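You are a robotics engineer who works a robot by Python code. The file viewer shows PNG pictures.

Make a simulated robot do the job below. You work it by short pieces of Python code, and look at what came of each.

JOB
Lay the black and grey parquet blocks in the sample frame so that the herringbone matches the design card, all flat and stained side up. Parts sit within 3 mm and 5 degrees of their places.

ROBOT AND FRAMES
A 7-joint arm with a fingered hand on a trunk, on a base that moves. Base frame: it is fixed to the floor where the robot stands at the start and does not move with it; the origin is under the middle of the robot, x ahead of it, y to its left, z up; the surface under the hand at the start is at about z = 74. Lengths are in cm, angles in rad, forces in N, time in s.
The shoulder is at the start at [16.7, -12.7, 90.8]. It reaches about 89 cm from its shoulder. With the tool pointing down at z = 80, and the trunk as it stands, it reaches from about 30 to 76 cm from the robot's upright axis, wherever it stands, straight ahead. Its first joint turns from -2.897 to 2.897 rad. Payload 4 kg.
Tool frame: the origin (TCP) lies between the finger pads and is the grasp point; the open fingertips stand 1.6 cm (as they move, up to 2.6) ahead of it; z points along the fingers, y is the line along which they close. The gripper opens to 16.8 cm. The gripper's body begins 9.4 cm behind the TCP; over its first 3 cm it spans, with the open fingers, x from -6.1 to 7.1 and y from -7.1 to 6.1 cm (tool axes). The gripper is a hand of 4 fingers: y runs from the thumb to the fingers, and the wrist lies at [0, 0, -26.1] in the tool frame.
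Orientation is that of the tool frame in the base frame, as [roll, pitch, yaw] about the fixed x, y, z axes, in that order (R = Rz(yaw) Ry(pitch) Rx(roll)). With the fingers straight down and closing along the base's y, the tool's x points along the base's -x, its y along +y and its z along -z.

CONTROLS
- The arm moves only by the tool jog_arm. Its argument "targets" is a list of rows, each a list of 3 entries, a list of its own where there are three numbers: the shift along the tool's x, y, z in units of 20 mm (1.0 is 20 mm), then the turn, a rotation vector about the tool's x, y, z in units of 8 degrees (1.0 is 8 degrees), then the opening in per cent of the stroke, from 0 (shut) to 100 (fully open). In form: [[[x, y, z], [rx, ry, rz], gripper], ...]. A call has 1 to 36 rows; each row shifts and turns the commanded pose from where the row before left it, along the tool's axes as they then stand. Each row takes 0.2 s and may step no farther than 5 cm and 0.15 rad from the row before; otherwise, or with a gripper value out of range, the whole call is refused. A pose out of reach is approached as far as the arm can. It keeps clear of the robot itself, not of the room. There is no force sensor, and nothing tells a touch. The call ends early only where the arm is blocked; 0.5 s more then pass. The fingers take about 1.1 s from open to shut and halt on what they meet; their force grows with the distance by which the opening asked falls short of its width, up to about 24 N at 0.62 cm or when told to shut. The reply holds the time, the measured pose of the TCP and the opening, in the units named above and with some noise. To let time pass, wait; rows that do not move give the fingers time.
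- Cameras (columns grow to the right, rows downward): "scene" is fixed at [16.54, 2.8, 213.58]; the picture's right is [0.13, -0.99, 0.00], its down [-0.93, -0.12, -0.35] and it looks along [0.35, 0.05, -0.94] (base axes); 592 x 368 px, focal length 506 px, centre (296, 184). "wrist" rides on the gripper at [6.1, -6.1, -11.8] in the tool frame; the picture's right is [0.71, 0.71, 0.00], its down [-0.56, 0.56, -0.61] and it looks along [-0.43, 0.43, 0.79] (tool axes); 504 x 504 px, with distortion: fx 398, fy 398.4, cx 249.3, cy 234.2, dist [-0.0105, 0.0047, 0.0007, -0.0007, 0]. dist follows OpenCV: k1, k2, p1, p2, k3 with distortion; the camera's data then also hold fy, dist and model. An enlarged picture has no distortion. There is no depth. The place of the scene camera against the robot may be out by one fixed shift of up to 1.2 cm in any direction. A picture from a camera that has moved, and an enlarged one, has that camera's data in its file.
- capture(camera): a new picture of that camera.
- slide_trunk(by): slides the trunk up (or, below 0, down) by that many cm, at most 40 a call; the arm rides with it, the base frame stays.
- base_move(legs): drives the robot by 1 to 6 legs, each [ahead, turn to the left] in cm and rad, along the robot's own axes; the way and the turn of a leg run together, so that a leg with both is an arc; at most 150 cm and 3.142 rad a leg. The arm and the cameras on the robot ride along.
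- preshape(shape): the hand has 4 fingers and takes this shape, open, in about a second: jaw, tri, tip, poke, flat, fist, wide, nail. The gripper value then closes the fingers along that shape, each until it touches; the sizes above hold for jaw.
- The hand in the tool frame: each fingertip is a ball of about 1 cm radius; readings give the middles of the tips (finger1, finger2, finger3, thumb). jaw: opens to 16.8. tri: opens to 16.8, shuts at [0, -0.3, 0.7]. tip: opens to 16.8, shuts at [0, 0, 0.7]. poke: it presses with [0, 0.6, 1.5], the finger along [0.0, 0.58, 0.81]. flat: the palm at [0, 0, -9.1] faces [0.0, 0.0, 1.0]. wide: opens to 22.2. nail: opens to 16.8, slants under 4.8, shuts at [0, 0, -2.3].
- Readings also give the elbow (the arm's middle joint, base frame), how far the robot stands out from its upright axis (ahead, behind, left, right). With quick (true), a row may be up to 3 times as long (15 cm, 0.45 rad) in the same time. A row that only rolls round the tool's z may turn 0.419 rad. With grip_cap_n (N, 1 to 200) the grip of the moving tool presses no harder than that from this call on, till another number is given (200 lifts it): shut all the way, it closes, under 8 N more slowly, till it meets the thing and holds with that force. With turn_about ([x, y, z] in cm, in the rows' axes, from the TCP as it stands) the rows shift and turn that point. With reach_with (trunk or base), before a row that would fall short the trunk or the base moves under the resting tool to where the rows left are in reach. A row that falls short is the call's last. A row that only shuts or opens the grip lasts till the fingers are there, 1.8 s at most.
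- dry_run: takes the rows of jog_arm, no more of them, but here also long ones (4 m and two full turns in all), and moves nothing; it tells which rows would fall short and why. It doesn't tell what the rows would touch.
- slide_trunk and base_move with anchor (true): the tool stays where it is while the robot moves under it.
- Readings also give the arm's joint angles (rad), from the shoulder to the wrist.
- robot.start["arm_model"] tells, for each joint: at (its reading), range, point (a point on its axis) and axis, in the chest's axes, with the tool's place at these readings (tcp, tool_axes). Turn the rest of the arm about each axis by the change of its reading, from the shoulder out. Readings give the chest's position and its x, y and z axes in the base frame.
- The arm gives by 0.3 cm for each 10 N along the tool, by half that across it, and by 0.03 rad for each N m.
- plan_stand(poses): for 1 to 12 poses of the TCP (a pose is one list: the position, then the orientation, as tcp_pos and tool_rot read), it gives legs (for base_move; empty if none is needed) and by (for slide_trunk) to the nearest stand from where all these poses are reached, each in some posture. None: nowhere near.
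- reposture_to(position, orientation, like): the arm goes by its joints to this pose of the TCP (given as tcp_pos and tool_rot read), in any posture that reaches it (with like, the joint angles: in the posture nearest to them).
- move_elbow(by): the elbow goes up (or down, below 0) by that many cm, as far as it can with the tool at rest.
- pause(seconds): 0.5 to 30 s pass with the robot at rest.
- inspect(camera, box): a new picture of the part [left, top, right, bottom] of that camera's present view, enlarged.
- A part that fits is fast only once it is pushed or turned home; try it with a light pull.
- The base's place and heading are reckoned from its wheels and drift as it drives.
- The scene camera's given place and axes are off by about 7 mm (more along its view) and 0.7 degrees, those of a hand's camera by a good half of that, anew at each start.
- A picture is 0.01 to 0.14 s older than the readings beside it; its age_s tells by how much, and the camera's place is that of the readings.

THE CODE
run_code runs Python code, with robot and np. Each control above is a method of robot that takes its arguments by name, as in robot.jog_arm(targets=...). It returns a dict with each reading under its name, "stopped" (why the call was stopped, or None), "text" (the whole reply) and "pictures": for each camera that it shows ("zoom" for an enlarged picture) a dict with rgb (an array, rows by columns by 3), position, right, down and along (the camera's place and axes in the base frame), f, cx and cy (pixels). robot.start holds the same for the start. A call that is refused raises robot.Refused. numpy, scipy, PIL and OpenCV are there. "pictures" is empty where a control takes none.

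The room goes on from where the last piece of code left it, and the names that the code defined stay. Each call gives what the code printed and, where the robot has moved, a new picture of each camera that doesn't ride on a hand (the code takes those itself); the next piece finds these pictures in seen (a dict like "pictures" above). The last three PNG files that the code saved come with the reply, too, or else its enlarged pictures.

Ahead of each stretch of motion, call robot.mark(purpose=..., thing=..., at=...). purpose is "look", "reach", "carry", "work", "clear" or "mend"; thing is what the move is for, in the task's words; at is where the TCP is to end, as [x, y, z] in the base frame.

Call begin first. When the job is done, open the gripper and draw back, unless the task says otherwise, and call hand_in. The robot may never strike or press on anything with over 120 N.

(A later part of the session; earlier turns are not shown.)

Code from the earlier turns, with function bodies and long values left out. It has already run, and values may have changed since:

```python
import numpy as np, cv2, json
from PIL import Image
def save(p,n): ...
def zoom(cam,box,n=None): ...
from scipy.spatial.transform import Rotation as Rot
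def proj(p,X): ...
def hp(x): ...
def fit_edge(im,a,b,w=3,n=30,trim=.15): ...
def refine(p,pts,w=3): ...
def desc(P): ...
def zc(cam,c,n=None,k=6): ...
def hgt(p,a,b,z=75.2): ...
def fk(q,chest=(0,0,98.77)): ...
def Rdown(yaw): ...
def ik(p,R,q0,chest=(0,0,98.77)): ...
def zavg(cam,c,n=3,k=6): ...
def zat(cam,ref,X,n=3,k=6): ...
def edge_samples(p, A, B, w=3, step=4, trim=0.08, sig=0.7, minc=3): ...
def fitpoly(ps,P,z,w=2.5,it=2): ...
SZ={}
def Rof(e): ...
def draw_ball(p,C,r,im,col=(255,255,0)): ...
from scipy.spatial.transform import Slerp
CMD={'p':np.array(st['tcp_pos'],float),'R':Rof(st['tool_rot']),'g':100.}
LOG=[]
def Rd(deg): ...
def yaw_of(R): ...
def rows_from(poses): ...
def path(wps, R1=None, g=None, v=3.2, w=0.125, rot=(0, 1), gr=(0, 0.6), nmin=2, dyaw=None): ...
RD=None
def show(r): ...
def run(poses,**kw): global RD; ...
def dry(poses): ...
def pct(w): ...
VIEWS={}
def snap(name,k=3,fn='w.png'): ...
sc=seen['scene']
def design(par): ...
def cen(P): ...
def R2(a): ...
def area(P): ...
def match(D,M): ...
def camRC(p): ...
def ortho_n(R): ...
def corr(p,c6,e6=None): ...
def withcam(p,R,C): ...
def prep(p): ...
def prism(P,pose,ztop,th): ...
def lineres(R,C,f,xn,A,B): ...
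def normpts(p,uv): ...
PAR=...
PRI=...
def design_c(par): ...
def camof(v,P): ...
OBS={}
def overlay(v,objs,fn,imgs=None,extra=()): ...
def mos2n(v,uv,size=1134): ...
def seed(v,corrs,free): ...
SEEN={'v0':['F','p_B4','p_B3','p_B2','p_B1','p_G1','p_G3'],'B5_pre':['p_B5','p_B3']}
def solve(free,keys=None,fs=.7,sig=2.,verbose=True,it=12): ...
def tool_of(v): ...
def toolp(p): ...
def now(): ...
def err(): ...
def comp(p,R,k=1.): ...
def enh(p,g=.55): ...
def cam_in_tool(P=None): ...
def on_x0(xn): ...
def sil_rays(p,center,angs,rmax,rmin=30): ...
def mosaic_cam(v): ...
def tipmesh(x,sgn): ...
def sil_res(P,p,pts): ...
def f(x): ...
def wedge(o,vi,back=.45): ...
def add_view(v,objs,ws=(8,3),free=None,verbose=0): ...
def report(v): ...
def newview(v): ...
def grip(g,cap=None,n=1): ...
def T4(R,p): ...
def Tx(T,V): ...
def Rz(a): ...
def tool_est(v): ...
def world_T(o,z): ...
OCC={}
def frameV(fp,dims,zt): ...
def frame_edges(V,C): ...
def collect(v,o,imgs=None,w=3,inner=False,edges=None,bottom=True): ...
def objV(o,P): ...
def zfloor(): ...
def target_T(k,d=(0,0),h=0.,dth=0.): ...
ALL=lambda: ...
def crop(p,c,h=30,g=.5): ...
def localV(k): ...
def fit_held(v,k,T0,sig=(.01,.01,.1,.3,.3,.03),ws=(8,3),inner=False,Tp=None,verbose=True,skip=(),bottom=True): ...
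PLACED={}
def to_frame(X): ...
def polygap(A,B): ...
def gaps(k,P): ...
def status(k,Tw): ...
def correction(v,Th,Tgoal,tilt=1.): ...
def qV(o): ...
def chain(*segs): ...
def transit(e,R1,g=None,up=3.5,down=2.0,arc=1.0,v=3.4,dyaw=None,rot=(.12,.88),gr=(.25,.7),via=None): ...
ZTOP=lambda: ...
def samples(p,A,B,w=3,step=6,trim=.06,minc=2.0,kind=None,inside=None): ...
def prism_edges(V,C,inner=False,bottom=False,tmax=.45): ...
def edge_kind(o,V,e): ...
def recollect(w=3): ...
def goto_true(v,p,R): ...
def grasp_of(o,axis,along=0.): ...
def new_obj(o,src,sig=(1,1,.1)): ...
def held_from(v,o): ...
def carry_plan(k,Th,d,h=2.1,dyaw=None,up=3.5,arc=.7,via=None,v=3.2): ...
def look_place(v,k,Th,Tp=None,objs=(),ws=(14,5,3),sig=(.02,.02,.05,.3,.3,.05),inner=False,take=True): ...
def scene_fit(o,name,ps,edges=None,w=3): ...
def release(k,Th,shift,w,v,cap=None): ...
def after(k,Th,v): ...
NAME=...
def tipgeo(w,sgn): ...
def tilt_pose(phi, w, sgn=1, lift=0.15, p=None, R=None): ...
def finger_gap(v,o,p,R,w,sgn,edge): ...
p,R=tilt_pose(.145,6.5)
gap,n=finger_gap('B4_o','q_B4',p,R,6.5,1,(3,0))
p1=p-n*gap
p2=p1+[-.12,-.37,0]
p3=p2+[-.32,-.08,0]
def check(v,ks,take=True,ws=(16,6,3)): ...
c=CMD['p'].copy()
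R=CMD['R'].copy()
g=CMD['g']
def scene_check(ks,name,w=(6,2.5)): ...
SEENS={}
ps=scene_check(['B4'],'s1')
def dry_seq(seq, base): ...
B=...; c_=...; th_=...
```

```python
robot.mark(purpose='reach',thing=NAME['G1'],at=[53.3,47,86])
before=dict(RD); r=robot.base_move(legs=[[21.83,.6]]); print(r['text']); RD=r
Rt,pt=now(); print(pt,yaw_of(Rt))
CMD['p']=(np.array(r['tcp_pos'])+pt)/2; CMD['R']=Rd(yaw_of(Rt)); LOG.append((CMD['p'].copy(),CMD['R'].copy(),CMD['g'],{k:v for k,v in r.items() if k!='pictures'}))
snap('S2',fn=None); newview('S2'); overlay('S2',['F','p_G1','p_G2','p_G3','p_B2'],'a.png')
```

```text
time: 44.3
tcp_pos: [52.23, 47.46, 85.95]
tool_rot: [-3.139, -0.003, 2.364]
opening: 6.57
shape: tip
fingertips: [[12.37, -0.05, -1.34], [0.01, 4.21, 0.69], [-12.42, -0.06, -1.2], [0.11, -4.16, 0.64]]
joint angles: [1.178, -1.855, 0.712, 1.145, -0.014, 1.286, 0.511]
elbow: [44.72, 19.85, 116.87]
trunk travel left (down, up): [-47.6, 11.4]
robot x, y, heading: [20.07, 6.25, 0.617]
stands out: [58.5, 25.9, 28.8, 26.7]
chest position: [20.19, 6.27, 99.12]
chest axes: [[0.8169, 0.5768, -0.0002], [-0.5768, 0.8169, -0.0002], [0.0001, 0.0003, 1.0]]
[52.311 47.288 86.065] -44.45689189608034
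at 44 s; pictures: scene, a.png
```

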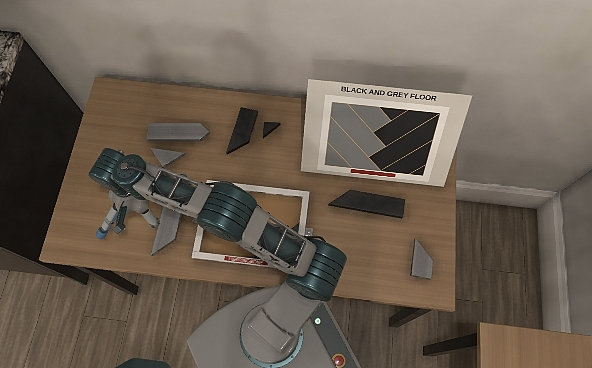

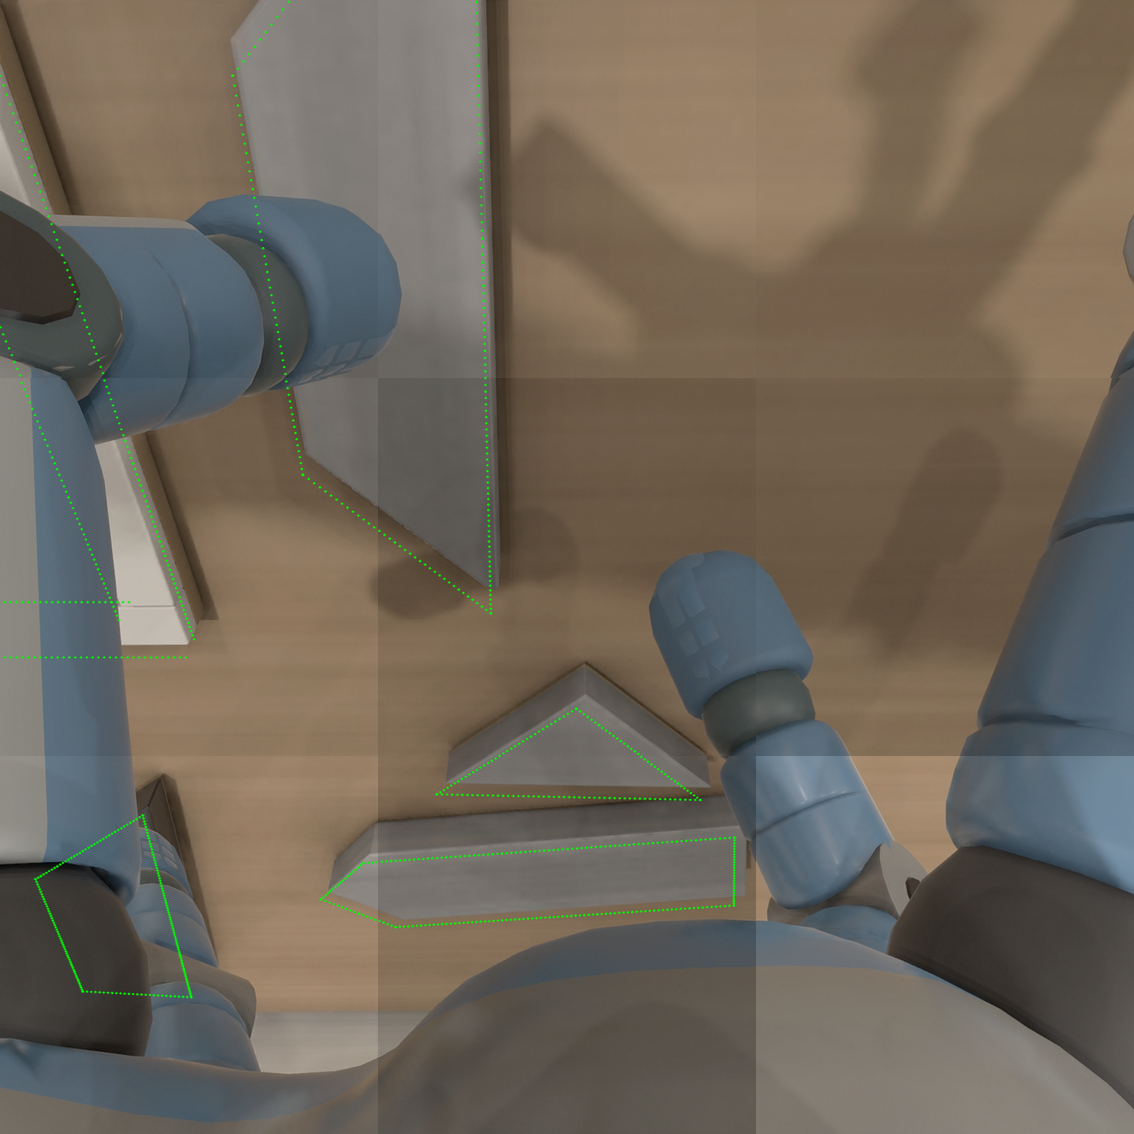

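```python
dth=np.arctan2(.5768,.8169); CMD['p']=Rz(dth)@np.array([50,15-.02,0])+[20.17,6.26,86]; CMD['R']=Rd(-80+np.degrees(dth)); print(CMD['p'])
VIEWS['S2']['cmd']=(CMD['p'].copy(),CMD['R'].copy(),CMD['g'])
STANDA=[v for v in VIEWS if v!='S2']; BC=np.array([55.,25,0]); PAR['base']=np.zeros(3); PRI['base']=(np.zeros(3),np.array([2,2,.03]))
def r2w(P=None):
    b=(P or PAR)['base']; R=Rz(b[2]); return T4(R,BC-R@BC+[b[0],b[1],0])
def camof(v,P):
    if v=='scene': return corr(sc,P['scene'])
    R,C=corr(VIEWS[v]['full'],P['hand'],P.get('e_'+v))
    if v not in STANDA: T=r2w(P); R=T[:3,:3]@R; C=T[:3,:3]@C+T[:3,3]
    return R,C
ALL=lambda:['scene','hand','zt','th','F','dims','des','base']+[k for k in PAR if k[:2] in('p_','e_','q_')]
seed('S2',[('p_G2',(232,40)),('p_G2',(304,450)),('p_G2',(491,592)),('p_G1',(585,695)),('p_G1',(446,782)),('p_G1',(711,787)),('F',(187,644))],'base')
add_view('S2',['F','p_G1','p_G2','p_G3'],ws=(6,3),verbose=1); print(PAR['base'],PAR['hand'],PAR['zt'])
def w2r(p,R):
    T=np.linalg.inv(r2w()); return T[:3,:3]@np.array(p,float)+T[:3,3],T[:3,:3]@R
def goto_true(v,p,R):
    Tt=tool_est(v); c0,R0_,_=VIEWS[v]['cmd']; B=r2w()[:3,:3]
    dy=np.radians(yaw_of(R)-yaw_of(Tt[:3,:3])); return c0+B.T@(np.array(p)-Tt[:3,3]),Rz(dy)@R0_
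print(objV('p_G1',PAR)[:3])
for vi in range(3): print(vi,wedge('p_G1',vi,.5))
```

```text
[52.374 47.337 86.   ]
seed [ 0.613 -0.172 -0.008] [-2.7 -2.9  1.2  4.5  7.7  4.5 -1.5 -2.1 -4.1  0.3 -1.3 -0.4  1.  -1.6]
S2 e [0.0011, -0.001, -0.0008, -0.0544, 0.0846, -0.1114]
  F [55.069, 19.762, 0.001] 4-5:40/0.0 3-0:14/0.1
  p_G1 [72.761, 48.266, 0.749] 2-0:40/-0.0
  p_G2 [53.615, 43.321, 2.331] 0-1:8/-0.1 1-2:40/0.2 2-3:40/-0.0 3-0:29/0.3
  p_G3 [81.061, 46.927, -2.238] 0-1:14/-0.1 1-2:40/0.0 2-3:11/-0.1
[ 0.6   -0.21  -0.009] [0.001 0.002 0.006 0.285 0.001 0.452] [74.172]
[[74.717 53.499 75.672]
 [69.23  48.393 75.672]
 [74.336 42.906 75.672]]
0 (array([72.609, 48.886]), np.float64(-114.5607354611748), np.float64(5.0724712178781575))
1 (array([72.261, 48.284]), np.float64(-2.0607354611748105), np.float64(3.0332291155172038))
2 (array([72.564, 47.659]), np.float64(110.43926453882517), np.float64(5.072471217878153))
at 44 s; pictures: none, as the robot has not moved
```

```python
def reach(k,g,psi,w,v,objs,first=False,dyaw=None,via=None,up=2.5,hover=3.3,pre=None):
    p,R=w2r([g[0],g[1],ZTOP()+hover],Rd(psi)); robot.mark(purpose='reach',thing=NAME[k],at=(p-[0,0,hover-.55]).tolist())
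    if first: mk=lambda:path([p+[0,0,2]+(CMD['p']-p)*[.12,.12,0],p],R,pct(w),rot=(0,.85),dyaw=dyaw)
    else: mk=lambda:transit(p,R,pct(w),up=up,down=1.5,arc=.8,dyaw=dyaw,via=via,rot=(.08,.9))
    pl=chain(*([pre] if pre else []),mk); t=robot.dry_run(targets=rows_from(pl[:36]))['text']; print(len(pl),t.split('fingertips')[0])
    if not t.startswith('every'): return
    run(pl); snap(v,fn=None); add_view(v,objs,ws=(14,5,3),verbose=1); overlay(v,objs,'a.png')
g,psi,s=wedge('p_G1',0,.5)
reach('G1',g,psi,5.3,'G1_h',['p_G1','p_G3','p_B2'],first=True)
ps=scene_check(['B4'],'s2'); Image.fromarray(enh(ps[0],.7)).resize((1184,736),Image.BICUBIC).save('b.png')
```

```text
14 every row is in reach

STOPPED time: 47.1
tcp_pos: [62.09, 48.31, 85.41]
tool_rot: [-3.128, 0.006, 1.687]
opening: 4.59
shape: tip
fingertips: [[10.29, 0.0, 0.36], [-0.05, 2.12, 0.2], [-10.11, -0.03, 0.3], [0.01, -2.63, 0.26]]
joint angles: [1.0, -1.497, 0.805, 1.014, -0.03, 1.333, 1.026]
elbow: [50.0, 22.87, 114.75]
joints allow a turn about the tool's z of: [1.92, -5.236]
trunk travel left (down, up): [-47.8, 11.2]
robot x, y, heading: [20.05, 6.23, 0.619]
stands out: [65.7, 25.9, 26.7, 26.7]
chest position: [20.15, 6.21, 99.32]
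chest axes: [[0.8162, 0.5778, 0.0001], [-0.5778, 0.8162, 0.0001], [0.0, -0.0001, 1.0]]
stopped in row 8: the arm was blocked; the commanded pose is now the measured one
t 47.1 tcp [62.09, 48.31, 85.41] rot [-3.128, 0.006, 1.687] open 4.59 stop stopped in row 8: the arm was blocked; the commanded pose is now the measured one
  cmd [71.787 49.25  78.972] err [-9.697 -0.94   6.438] rerr [-0.004  0.015  0.536] q [1.0, -1.497, 0.805, 1.014, -0.03, 1.333, 1.026]
  tips [[10.29, 0.0, 0.36], [-0.05, 2.12, 0.2], [-10.11, -0.03, 0.3], [0.01, -2.63, 0.26]] chest [20.15, 6.21, 99.32] base [20.05, 6.23, 0.619]
G1_h e [-0.0018, 0.0007, -0.0, 0.0276, 0.0394, -0.0275]
  p_G1 [72.751, 48.243, 0.749] 2-0:40/-0.0
  p_G3 [81.046, 46.885, -2.238] 0-1:12/0.1 1-2:30/0.0 4-0:8/0.8
  p_B2 [84.592, 27.083, -2.478] 2-3:22/-0.0 3-0:27/-0.0
[((3, 0), 26)] B4 offset [-0.027, -0.027, 0.0] rot [0.0, 0.0, -0.0001] underside [0.0, 0.0, 0.0, 0.0] gaps {'S': 0.05, 'E': 0.034, 'B5': -0.087}
at 47 s; pictures: scene, a.png, b.png
```

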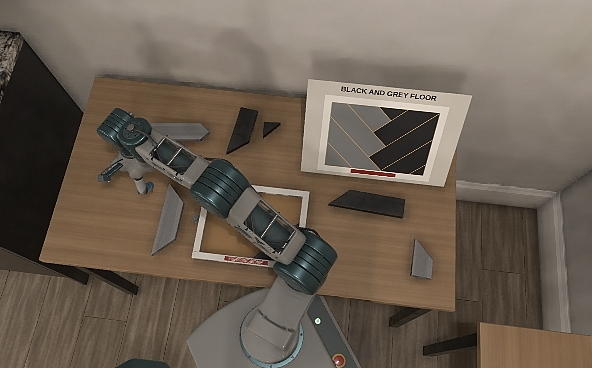

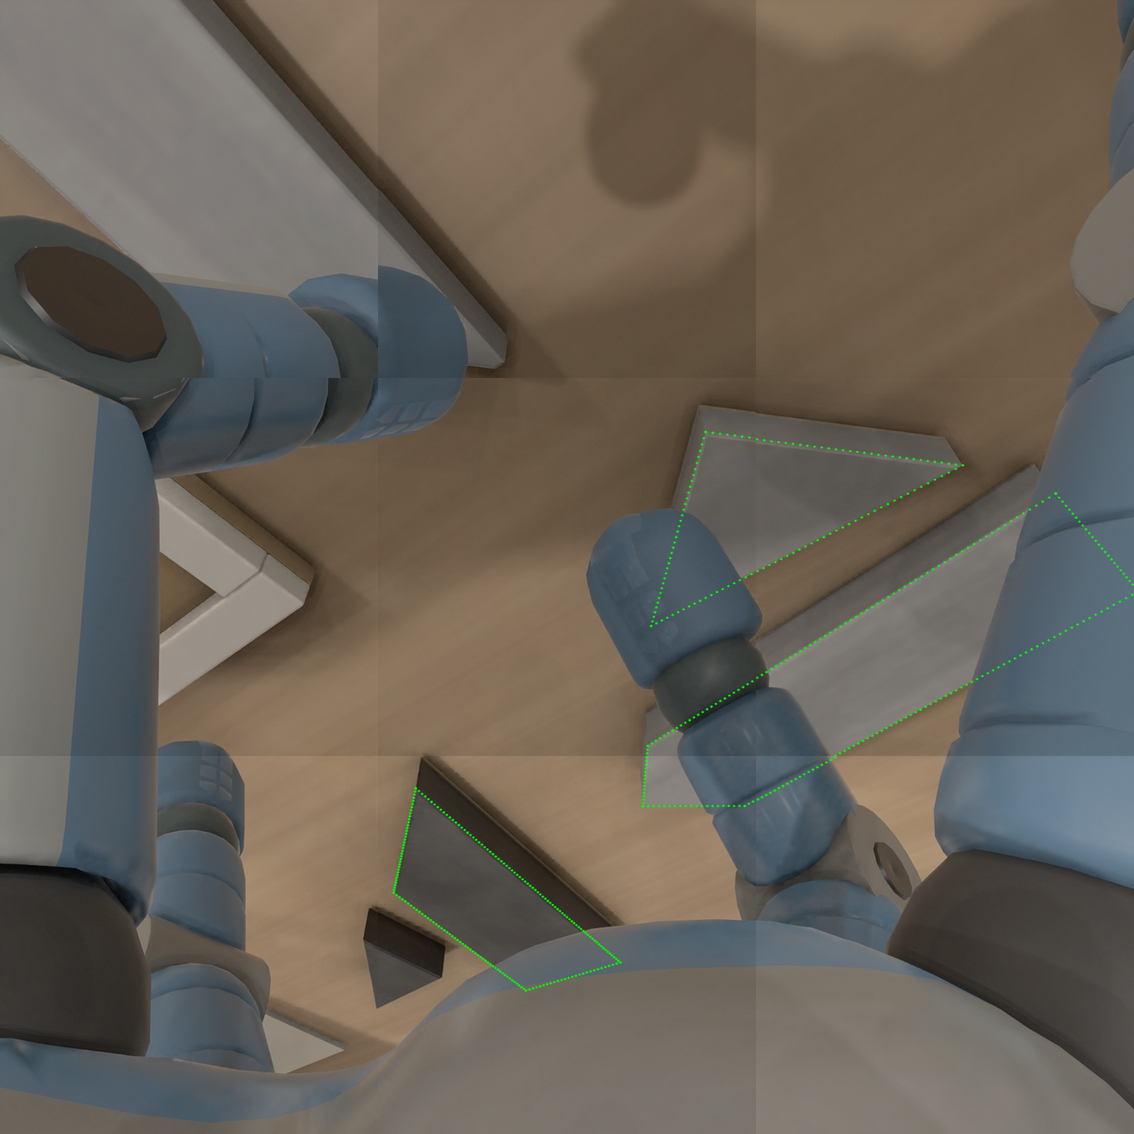

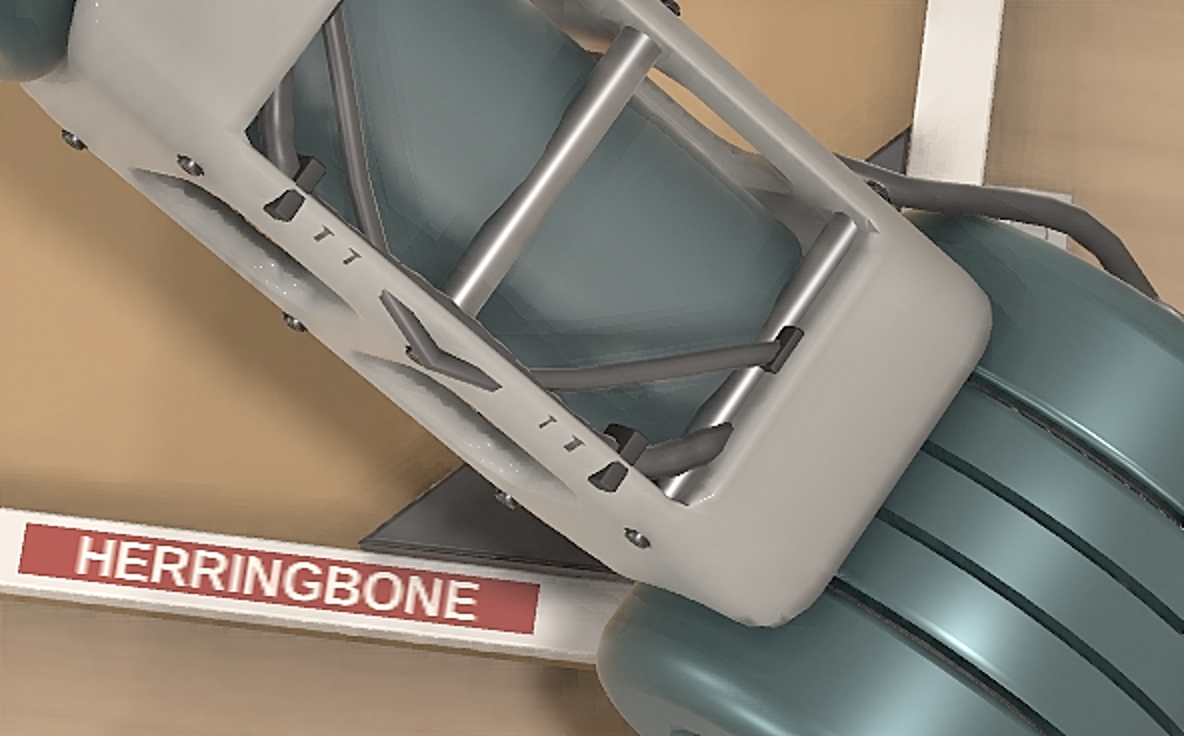

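```python
zs=zoom('scene',[210,215,400,368],'a.png'); zs2=zoom('scene',[70,90,260,240],'b.png')
for i in range(2):
    a=robot.capture(camera='wrist')['pictures']['wrist']; print(toolp(a)[1],yaw_of(toolp(a)[0]))
save(a,'c.png')
q=np.array(RD['joint angles']); ch=np.array(RD['chest position']); hd=.617
A=ch[:2]+R2(hd)@[6,0]; S2_=A+16.6*np.array([np.cos(hd-q[0]),np.sin(hd-q[0])]); print(A,S2_)
for z in (76,83,91,99): print(z,proj(sc,[[*A,z],[*S2_,z]]).round(0).tolist())
print(proj(sc,[[37.3,y,74.2] for y in (-10,0,10,20)]))
```

```text
[62.039 48.303 85.443] -83.33838906539869
[62.039 48.303 85.443] -83.33838906539869
[25.044  9.682] [40.441  3.478]
76 [[274.0, 337.0], [305.0, 281.0]]
83 [[273.0, 335.0], [305.0, 277.0]]
91 [[271.0, 332.0], [306.0, 271.0]]
99 [[270.0, 330.0], [307.0, 264.0]]
[[352.731 300.519]
 [316.094 295.677]
 [279.701 290.866]
 [243.549 286.087]]
at 47 s; pictures: a.png, b.png, c.png
```

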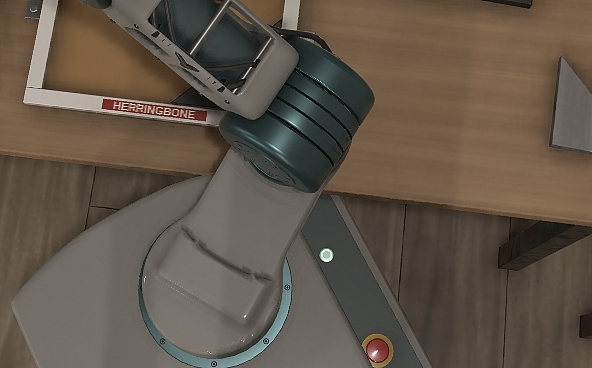

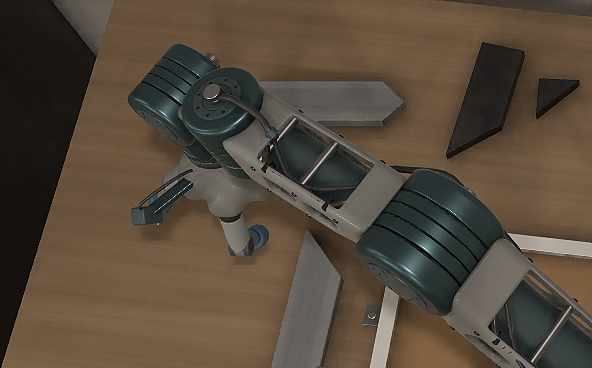

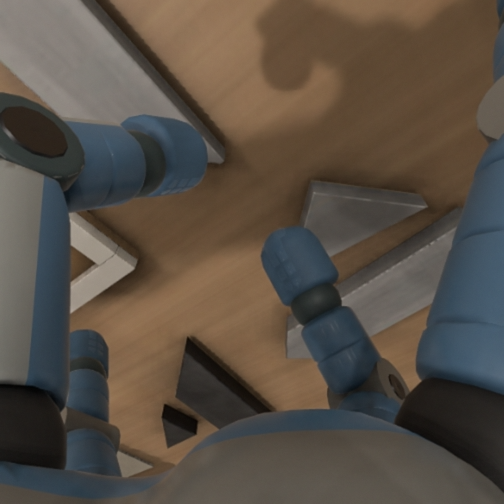

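```python
_path=path
def path(wps,R1=None,g=None,gr=(0,.6),**kw):
    g0=CMD['g']; pl=_path(wps,R1,g,gr=gr,**kw); g=g0 if g is None else g
    if abs(g-g0)<pct(.3): g=g0
    k=int(gr[0]*len(pl)); return [(p,R,g0 if i<k else g) for i,(p,R,_) in enumerate(pl)]
_run=run
def run(poses,**kw):
    r=_run(poses,**kw)
    if r['stopped']:
        Rt,pt=now(); CMD['p']=(np.array(r['tcp_pos'])+pt)/2; CMD['R']=Slerp([0,1],Rot.from_matrix([Rt,Rof(r['tool_rot'])]))(.5).as_matrix(); raise RuntimeError('stopped')
    return r
Rt,pt=now(); CMD['p']=(np.array(RD['tcp_pos'])+pt)/2; CMD['R']=Slerp([0,1],Rot.from_matrix([Rt,Rof(RD['tool_rot'])]))(.5).as_matrix(); CMD['g']=pct(5.36)
VIEWS['G1_x']=VIEWS.pop('G1_h'); SEEN.pop('G1_h'); [OBS.pop(k) for k in list(OBS) if k[0]=='G1_h']; PAR.pop('e_G1_h'); PRI.pop('e_G1_h')
g,psi,s=wedge('p_G1',0,.5); ydir=np.array([-np.sin(np.radians(psi)),np.cos(np.radians(psi))])
p,R=w2r([*(g-.15*ydir),ZTOP()+3.3],Rd(psi)); robot.mark(purpose='reach',thing=NAME['G1'],at=(p-[0,0,2.75]).tolist())
run(path([p+[-1,0,2],p],R,pct(5.7),rot=(0,.85),v=2.2,w=.1))
snap('G1_h',fn=None); add_view('G1_h',['p_G1','p_G3','p_B2'],ws=(14,5,3),verbose=1); overlay('G1_h',['p_G1','p_G3','p_B2'],'a.png'); print(PAR['base'])
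```

```text
t 49.5 tcp [71.59, 49.14, 79.02] rot [3.14, 0.001, 1.157] open 5.67 stop None
  cmd [71.642 49.268 78.974] err [-0.052 -0.128  0.046] rerr [-0.002 -0.001  0.006] q [0.836, -1.178, 1.031, 0.833, 0.0, 1.279, 1.372]
  tips [[12.41, -0.02, -1.32], [0.0, 3.83, 0.63], [-12.29, 0.05, -1.33], [0.01, -3.81, 0.61]] chest [20.1, 6.25, 99.59] base [20.05, 6.23, 0.619]
G1_h e [-0.0014, -0.0005, 0.0004, -0.0577, 0.0203, -0.0181]
  p_G1 [72.745, 48.209, 0.749] 1-2:40/0.0 2-0:40/0.0
  p_G3 [81.036, 46.856, -2.239] 1-2:40/0.0 4-0:19/0.1
  p_B2 [84.603, 27.055, -2.479] 2-3:17/-0.2
[ 0.613 -0.192 -0.009]
at 50 s; pictures: scene, a.png
```

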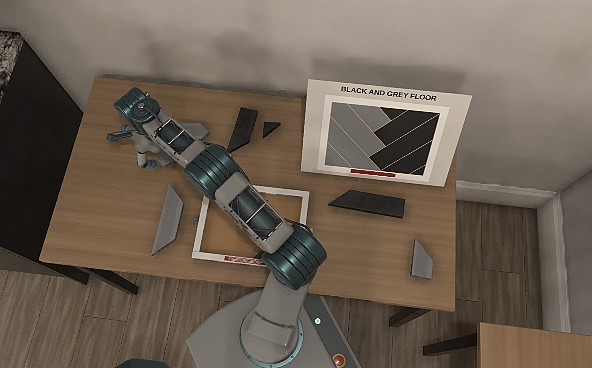

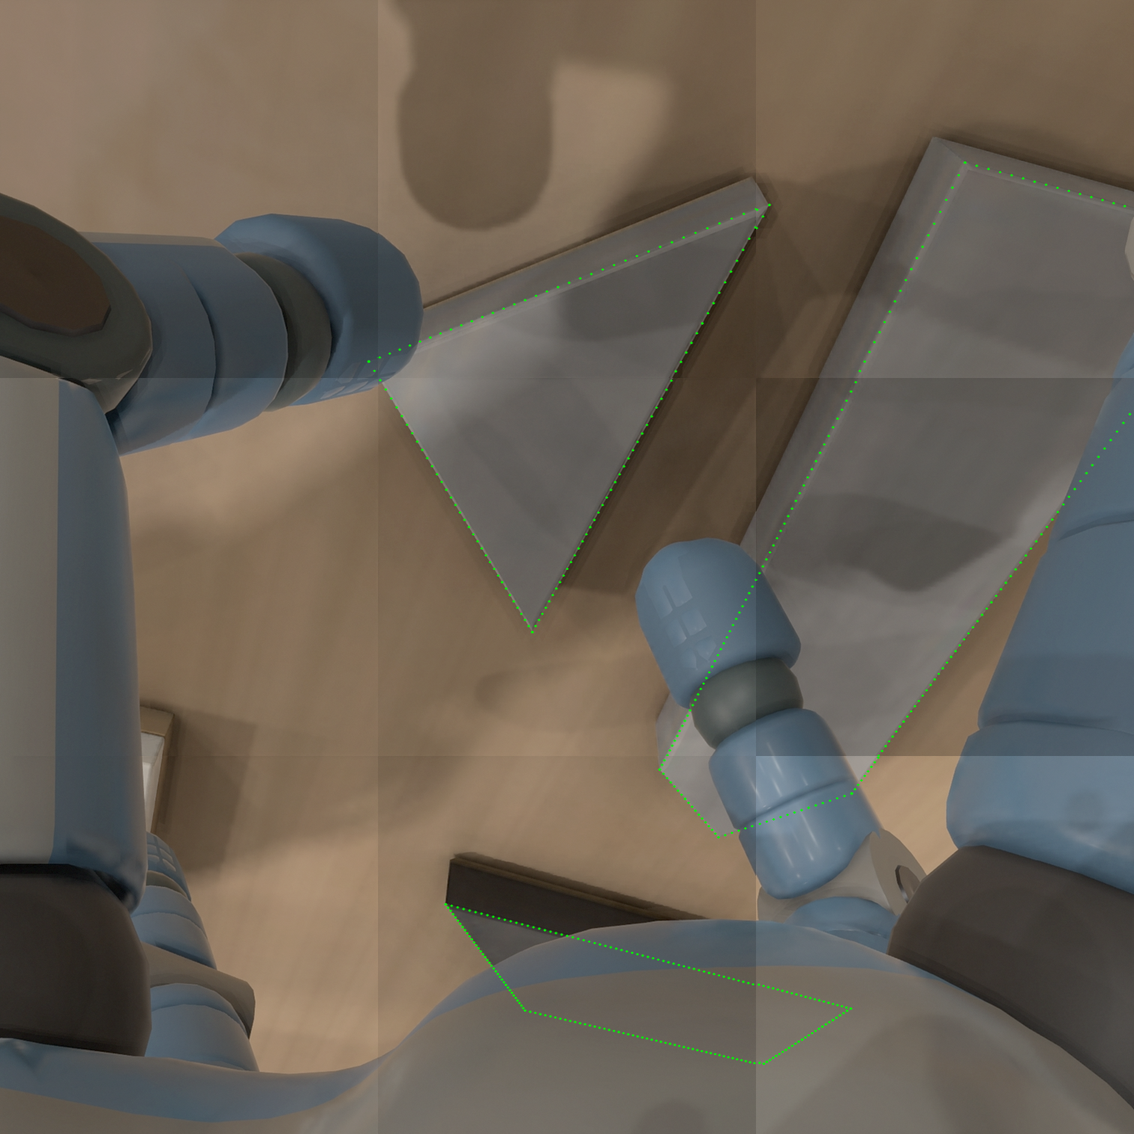

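```python
def take(k,v,g,psi,w,cap,objs,dz=.65,src=None):
    p,R=goto_true(v,[g[0],g[1],ZTOP()+dz],Rd(psi)); print(p-CMD['p']); g0=CMD['g']
    robot.mark(purpose='reach',thing=NAME[k],at=p.tolist())
    run(path([p],R,v=.8)+[(p,R,g0),(p,R,pct(w))],grip_cap_n=cap)
    v2=k+'_c'; o='p_'+k+'z'; snap(v2,fn=None); new_obj(o,src or 'p_'+k,(.4,.4,.05))
    add_view(v2,list(objs)+[o],ws=(24,8,3),verbose=1); overlay(v2,list(objs)+[o],'a.png')
    Th=held_from(v2,o); print(Th[:3,3],'moved',PAR[o]-PAR[src or 'p_'+k]); return Th
g,psi,s=wedge('p_G1',0,.5); ydir=np.array([-np.sin(np.radians(psi)),np.cos(np.radians(psi))])
Th=take('G1','G1_h',g-.1*ydir,psi,3.6,3.5,['p_G3','p_B2'])
```

```text
[ 0.053  0.028 -2.69 ]
t 51.9 tcp [71.62, 49.21, 76.23] rot [3.14, 0.001, 1.147] open 4.12 stop None
  cmd [71.695 49.296 76.283] err [-0.075 -0.086 -0.053] rerr [-0.002 -0.001  0.002] q [0.84, -1.18, 1.073, 0.852, 0.0, 1.218, 1.381]
  tips [[11.81, 0.05, -0.71], [0.11, 3.14, 0.71], [-11.84, 0.02, -0.68], [0.15, -2.73, 0.65]] chest [20.1, 6.24, 99.58] base [20.05, 6.23, 0.619]
G1_c e [-0.0023, -0.0018, 0.0007, -0.0003, 0.0111, 0.0835]
  p_G3 [81.021, 46.87, -2.239] 1-2:11/-0.1 4-0:17/-0.0
  p_B2 [84.595, 27.069, -2.479] 
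  p_G1z [72.778, 48.163, 0.747] 1-2:40/-0.0 2-0:40/0.0
[-0.527  0.537  2.032] moved [ 0.044 -0.06  -0.002]
at 52 s; pictures: scene, a.png
```

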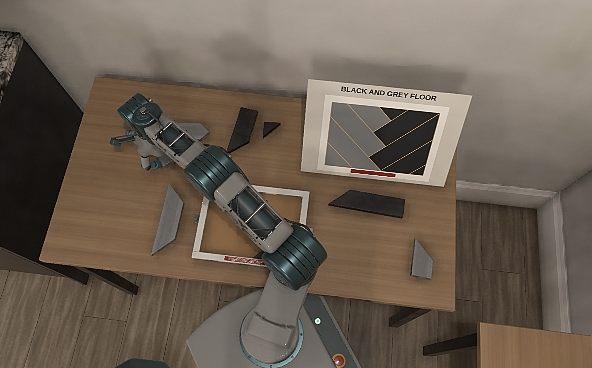

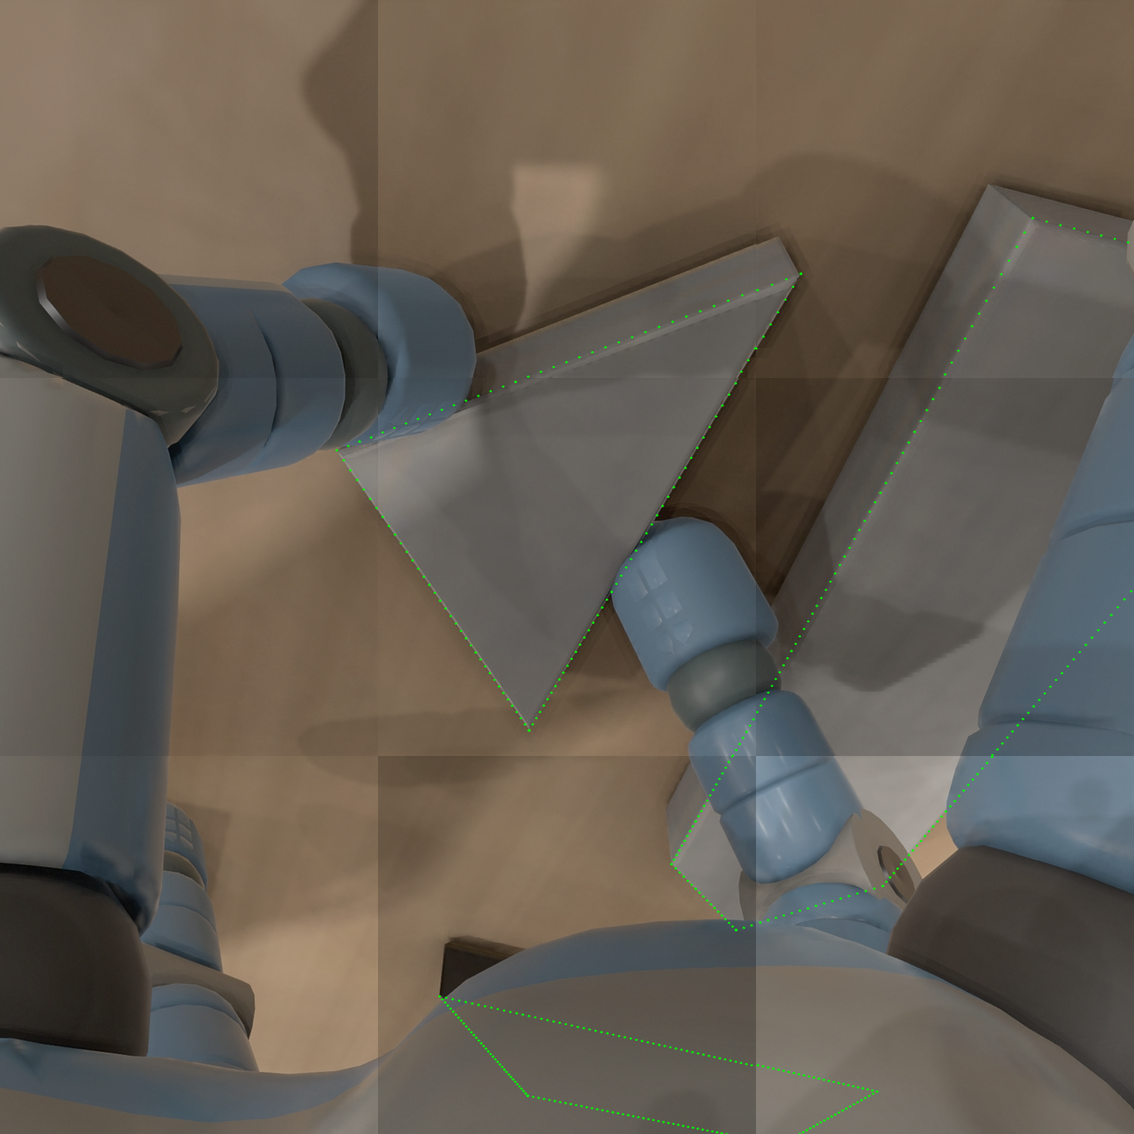

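```python
def prism_edges(V,C,inner=False,bottom=False,tmax=.45,grey=False):
    n=len(V)//2; E=[]; up=V[0]-V[n]; up=up/np.linalg.norm(up)
    for i in range(n):
        j=(i+1)%n; nr=np.cross(V[j]-V[i],up); nr/=np.linalg.norm(nr); d=C-V[i]; t=(nr@d)/(up@d)
        if t<=(0 if grey else tmax) or inner: E.append((i,j))
        if (bottom=='all' and t>0) or (grey and 0<t<.8): E.append((n+i,n+j))
    return E
_ek=edge_kind
def edge_kind(o,V,e):
    if o[0]!='F' and o[2]=='G' and e[0]>=len(V)//2: return 'chroma',np.array([0,0,1.])*np.sign((V[0]-V[len(V)//2])[2])
    return _ek(o,V,e)
_col=collect
def collect(v,o,imgs=None,w=3,inner=False,edges=None,bottom=True):
    if edges is None and o[0]=='p' and o[2]=='G' and v!='scene': edges=prism_edges(objV(o,PAR),camof(v,PAR)[1],grey=True)
    if edges is None and o[0]=='q' and o[2]=='G': edges=prism_edges(objV(o,PAR),camof(v,PAR)[1],tmax=0)
    return _col(v,o,imgs,w,inner,edges,bottom)
def fit_held(v,k,T0,sig=(.01,.01,.1,.3,.3,.03),ws=(8,3),inner=False,Tp=None,verbose=True,skip=(),bottom=False):
    Rc,Cc=cam_in_tool(); L=localV(k); Tp=T0 if Tp is None else Tp
    D=np.linalg.inv(Tp)@T0; x=np.r_[Rot.from_matrix(D[:3,:3]).as_rotvec(),D[:3,3]]
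    mk=lambda x:Tp@T4(Rot.from_rotvec(x[:3]).as_matrix(),x[3:])
    cams=[withcam(p,Rc,Cc) for p in VIEWS[v]['tiles']]
    for w in ws:
        V=Tx(mk(x),L); ob=[]
        for e in prism_edges(V,Cc,inner,bottom,grey=k[0]=='G'):
            if e in skip: continue
            kind,ins=edge_kind('h_'+k,V,e)
            X=[normpts(p,uv) for p in cams for uv in [samples(p,V[e[0]],V[e[1]],w,kind=kind,inside=ins)] if len(uv)]
            if X and sum(map(len,X))>=5:
                X=np.vstack(X); ob.append((e,X[np.linspace(0,len(X)-1,min(len(X),60)).astype(int)]))
        if not ob: print('no edges'); return T0
        fs=max(.7,w/4)
        def rr(x):
            V=Tx(mk(x),L); return np.concatenate([lineres(Rc,Cc,1190,X,V[e[0]],V[e[1]]) for e,X in ob])
        for _ in range(12):
            r=rr(x); J=np.array([(rr(x+1e-5*np.eye(6)[j])-r)/1e-5 for j in range(6)]).T; wt=1/(1+(r/fs)**2)/4; Wp=np.diag(1/np.array(sig)**2)
            A=J.T@(J*wt[:,None])+Wp; x=x-np.linalg.solve(A,J.T@(wt*r)+Wp@x)
    V=Tx(mk(x),L)
    if verbose: print('held',k,'d',x.round(4).tolist(),'sd',np.sqrt(np.diag(np.linalg.inv(A))).round(3).tolist(),' '.join('%d-%d:%d/%.1f'%(e[0],e[1],len(X),np.median(lineres(Rc,Cc,1190,X,V[e[0]],V[e[1]]))) for e,X in ob))
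    return mk(x)
for v in ('S2','G1_h','G1_c'): add_view(v,SEEN[v],ws=(8,3),verbose=1)
print(PAR['des'],PAR['dims'])
def carry_plan(k,Th,d,h=2.1,dyaw=None,up=3.5,arc=.7,via=None,v=2.8,dth=0.):
    Tt=target_T(k,d,h,dth)@np.linalg.inv(Th); e,R1=w2r(Tt[:3,3],Rd(yaw_of(Tt[:3,:3])))
    c=CMD['p'].copy(); R=CMD['R'].copy(); g=CMD['g']
    pl=chain(lambda:[(c+[0,0,.3],R,g),(c+[0,0,1.0],R,g)],lambda:transit(e,R1,up=up-1,down=1.6,arc=arc,dyaw=dyaw,via=via,v=v))
    t=robot.dry_run(targets=rows_from(pl[:36]))['text']; print(len(pl),t.split('fingertips')[0]); assert t.startswith('every')
    robot.mark(purpose='carry',thing=NAME[k],at=(e-[0,0,.6]).tolist()); return pl
def correction(v,Th,Tgoal):
    Tt=tool_est(v); Tw=Tt@Th; a=Rot.from_matrix(Tgoal[:3,:3]@Tw[:3,:3].T).as_rotvec()[2]; dR=Rz(a)
    pn=Tgoal[:3,3]+dR@(Tt[:3,3]-Tw[:3,3]); return CMD['p']+r2w()[:3,:3].T@(pn-Tt[:3,3]),dR@CMD['R']
Th=held_from('G1_c','p_G1z')
run(carry_plan('G1',Th,(.1,-.1),h=1.6)); Th1=look_place('G1_p','G1',Th,sig=(.01,.01,.05,.2,.2,.03))
```

```text
S2 e [0.0007, -0.0009, -0.0013, -0.0605, 0.0723, -0.124]
  F [55.064, 19.752, 0.001] 4-5:40/-0.0 3-0:14/0.0
  p_G1 [72.738, 48.182, 0.75] 3-4:31/-0.5 2-0:40/-0.2
  p_G2 [53.602, 43.301, 2.332] 0-1:8/-0.0 1-2:40/0.1 2-3:40/-0.1 7-4:40/0.2
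  p_G3 [81.024, 46.878, -2.238] 0-1:15/-0.1 1-2:40/-0.0 2-3:11/0.5 9-5:11/0.0
G1_h e [-0.0015, 0.0005, 0.0004, -0.0753, 0.014, -0.005]
  p_G1 [72.734, 48.136, 0.749] 3-4:40/-0.1 1-2:40/-0.1 2-0:40/-0.1
  p_G3 [81.002, 46.846, -2.237] 1-2:40/0.2 7-8:40/0.0 8-9:40/0.2 4-0:19/0.1
  p_B2 [84.57, 27.051, -2.478] 2-3:17/-0.1
G1_c e [-0.0025, -0.0012, 0.0007, -0.0115, 0.0196, 0.1105]
  p_G3 [81.001, 46.836, -2.237] 1-2:11/0.2 7-8:28/-0.0 8-9:40/0.0 4-0:17/-0.1
  p_B2 [84.571, 27.041, -2.478] 
  p_G1z [72.775, 48.068, 0.747] 3-4:40/-0.0 1-2:40/-0.2 2-0:40/-0.0
[26.369 19.38   7.533 -0.721  7.771  0.024] [19.46  26.437  1.781  1.5    0.886]
19 every row is in reach

t 56.2 tcp [47.66, 31.21, 78.57] rot [3.14, 0.0, 0.398] open 4.07 stop None
  cmd [47.62  31.22  78.446] err [ 0.04  -0.01   0.124] rerr [-0.002 -0.001 -0.003] q [1.456, -2.08, 0.382, 1.979, 0.0, 0.784, 2.412]
  tips [[10.94, 0.0, -0.21], [0.11, 3.14, 0.71], [-10.92, 0.01, -0.11], [0.15, -2.73, 0.65]] chest [20.19, 6.12, 99.34] base [20.05, 6.23, 0.619]
held G1 d [0.0089, -0.0086, -0.004, -0.0119, -0.0116, -0.0256] sd [0.006, 0.007, 0.003, 0.009, 0.015, 0.025] 3-4:60/-0.1 1-2:9/-0.4 2-0:60/-0.0
G1_p e [-0.0005, -0.0007, -0.0013, 0.0254, 0.065, -0.0821]
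  F [55.046, 19.737, 0.001] 4-5:40/0.1 8-9:40/-0.2 1-2:40/0.0 13-14:24/-0.1
G1 offset [0.208, -0.136, 1.617] rot [0.0087, -0.0088, -0.0052] underside [1.68, 1.62, 1.55] gaps {'S': 0.247, 'W': 0.184}
at 56 s; pictures: scene, a.png
```

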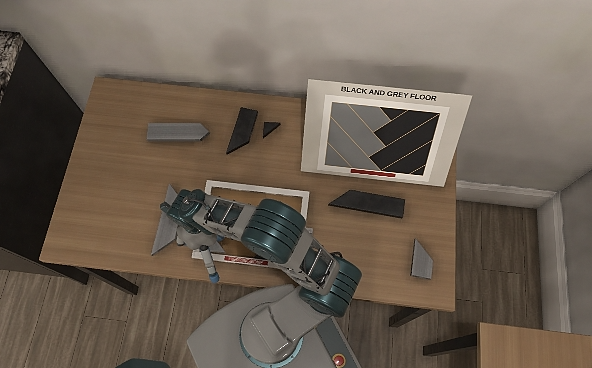

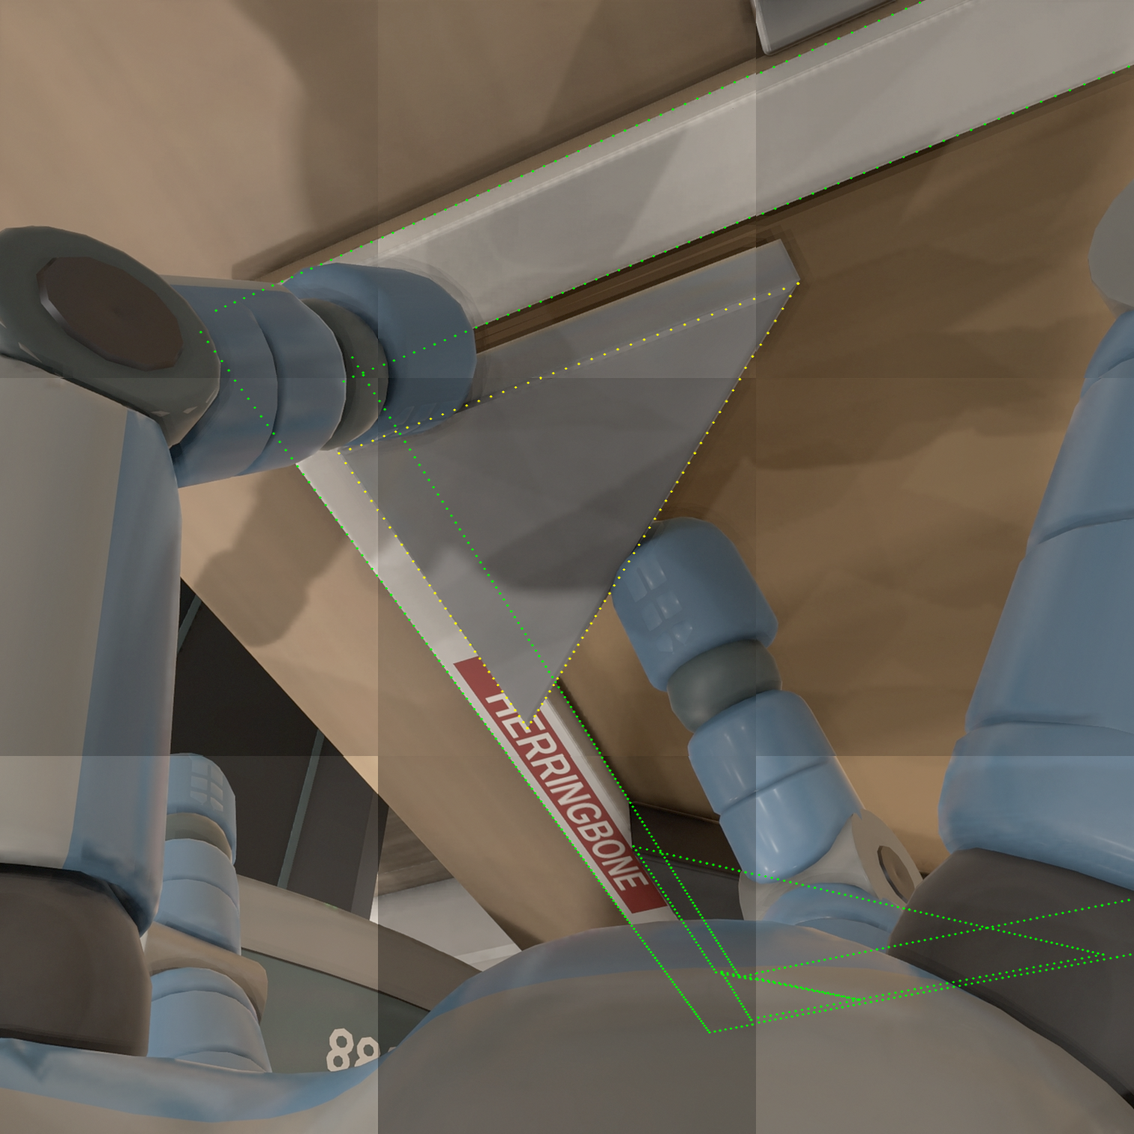

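```python
p,R=correction('G1_p',Th1,target_T('G1',(.05,-.04),1.03)); print(p-CMD['p'])
robot.mark(purpose='carry',thing=NAME['G1'],at=p.tolist())
run(path([p],R,v=.4,nmin=3)); Th2=look_place('G1_q','G1',Th1,sig=(.005,.005,.02,.05,.05,.02))
```

```text
[-0.163  0.096 -0.587]
t 57.3 tcp [47.38, 31.23, 77.89] rot [3.137, 0.003, 0.408] open 4.07 stop None
  cmd [47.456 31.317 77.859] err [-0.076 -0.087  0.031] rerr [-0.005  0.001  0.002] q [1.45, -2.086, 0.4, 1.983, 0.0, 0.764, 2.412]
  tips [[10.94, 0.0, -0.21], [0.11, 3.14, 0.71], [-10.92, 0.01, -0.11], [0.15, -2.73, 0.65]] chest [20.2, 6.13, 99.34] base [20.05, 6.23, 0.619]
held G1 d [0.0017, -0.0011, 0.0002, -0.0022, -0.0041, -0.0057] sd [0.004, 0.004, 0.002, 0.007, 0.01, 0.017] 3-4:60/-0.1 1-2:9/-0.2 2-0:60/-0.0
G1_q e [-0.002, 0.0003, -0.0018, -0.0831, 0.0764, -0.0369]
  F [55.034, 19.731, 0.001] 4-5:40/0.1 8-9:40/-0.1 1-2:40/0.1 13-14:29/-0.2
G1 offset [-0.045, -0.018, 0.883] rot [0.0082, -0.0081, 0.0041] underside [0.94, 0.88, 0.82] gaps {'S': 0.007, 'W': 0.057}
at 57 s; pictures: scene, a.png
```

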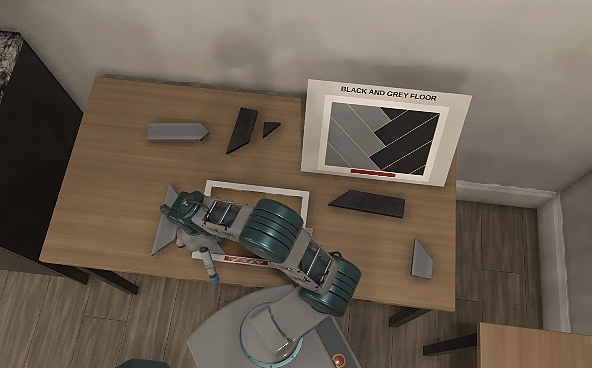

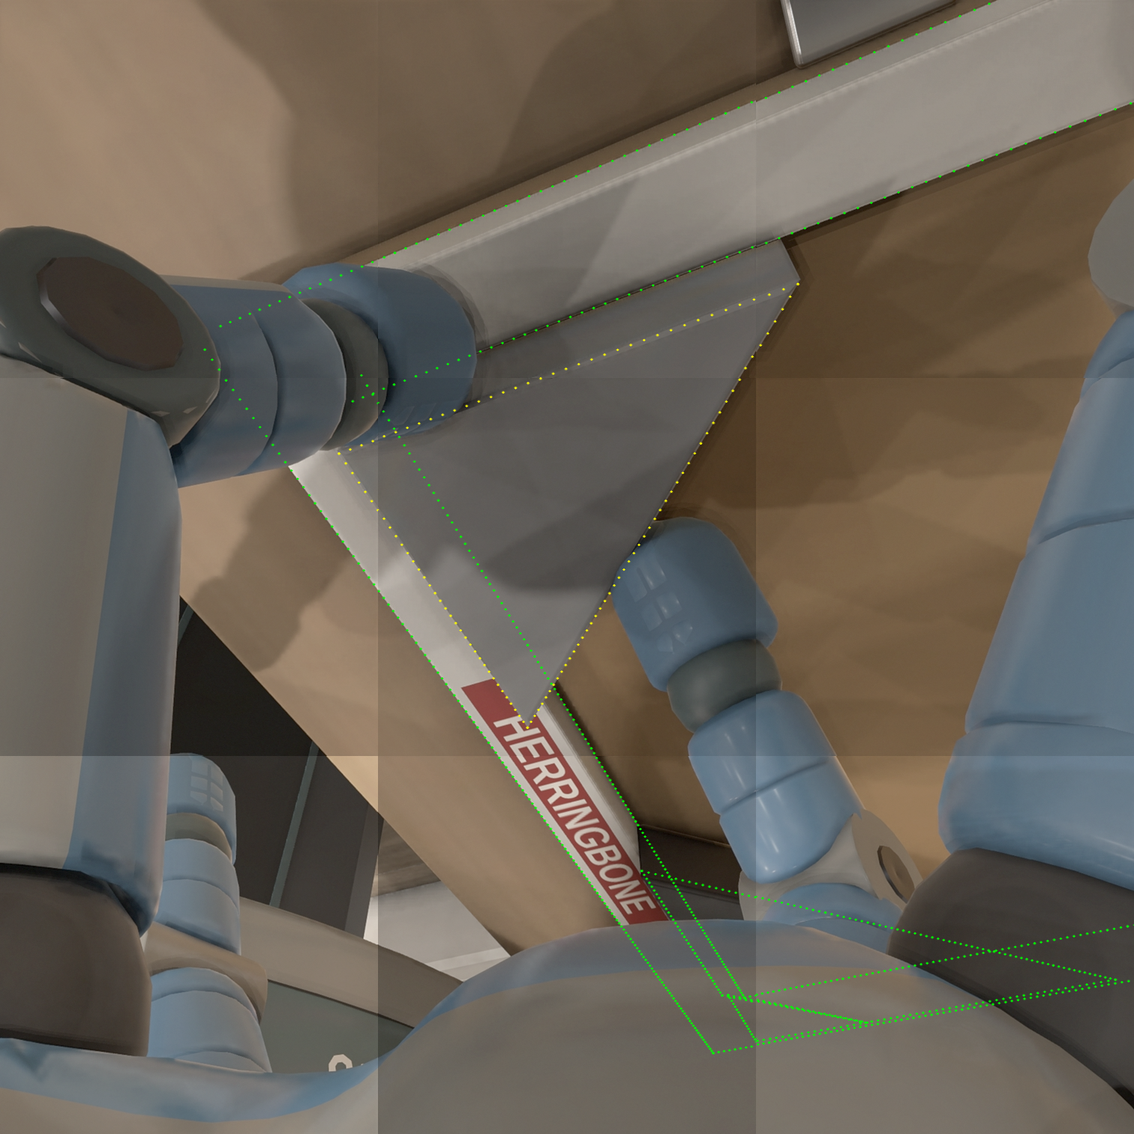

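```python
release('G1',Th2,[.06,0,0],5.3,'G1_o')
```

```text
t 59.0 tcp [47.52, 31.31, 77.76] rot [3.137, 0.003, 0.408] open 5.3 stop None
  cmd [47.516 31.317 77.859] err [ 0.004 -0.007 -0.099] rerr [-0.005  0.001  0.002] q [1.45, -2.082, 0.4, 1.983, 0.0, 0.764, 2.409]
  tips [[12.26, 0.04, -1.04], [0.03, 3.65, 0.59], [-12.28, 0.0, -1.15], [-0.02, -3.59, 0.53]] chest [20.2, 6.13, 99.34] base [20.05, 6.23, 0.619]
hand says G1 offset [0.069, -0.02, 0.898] rot [0.0073, -0.0086, 0.0039] underside [0.96, 0.89, 0.84] gaps {'S': 0.122, 'W': 0.06}
G1_o e [-0.0017, 0.0001, -0.0008, -0.0759, -0.0085, 0.0193]
  F [55.04, 19.73, 0.001] 4-5:40/-0.0 8-9:40/0.1 1-2:40/0.0 13-14:30/-0.0
  q_G1 [47.96, 30.333, -0.0] 2-0:40/0.0
G1 offset [0.115, -0.066, 0.0] rot [0.0, 0.0, -0.0012] underside [0.0, 0.0, 0.0] gaps {'S': 0.172, 'W': 0.122}
at 59 s; pictures: scene, a.png
```

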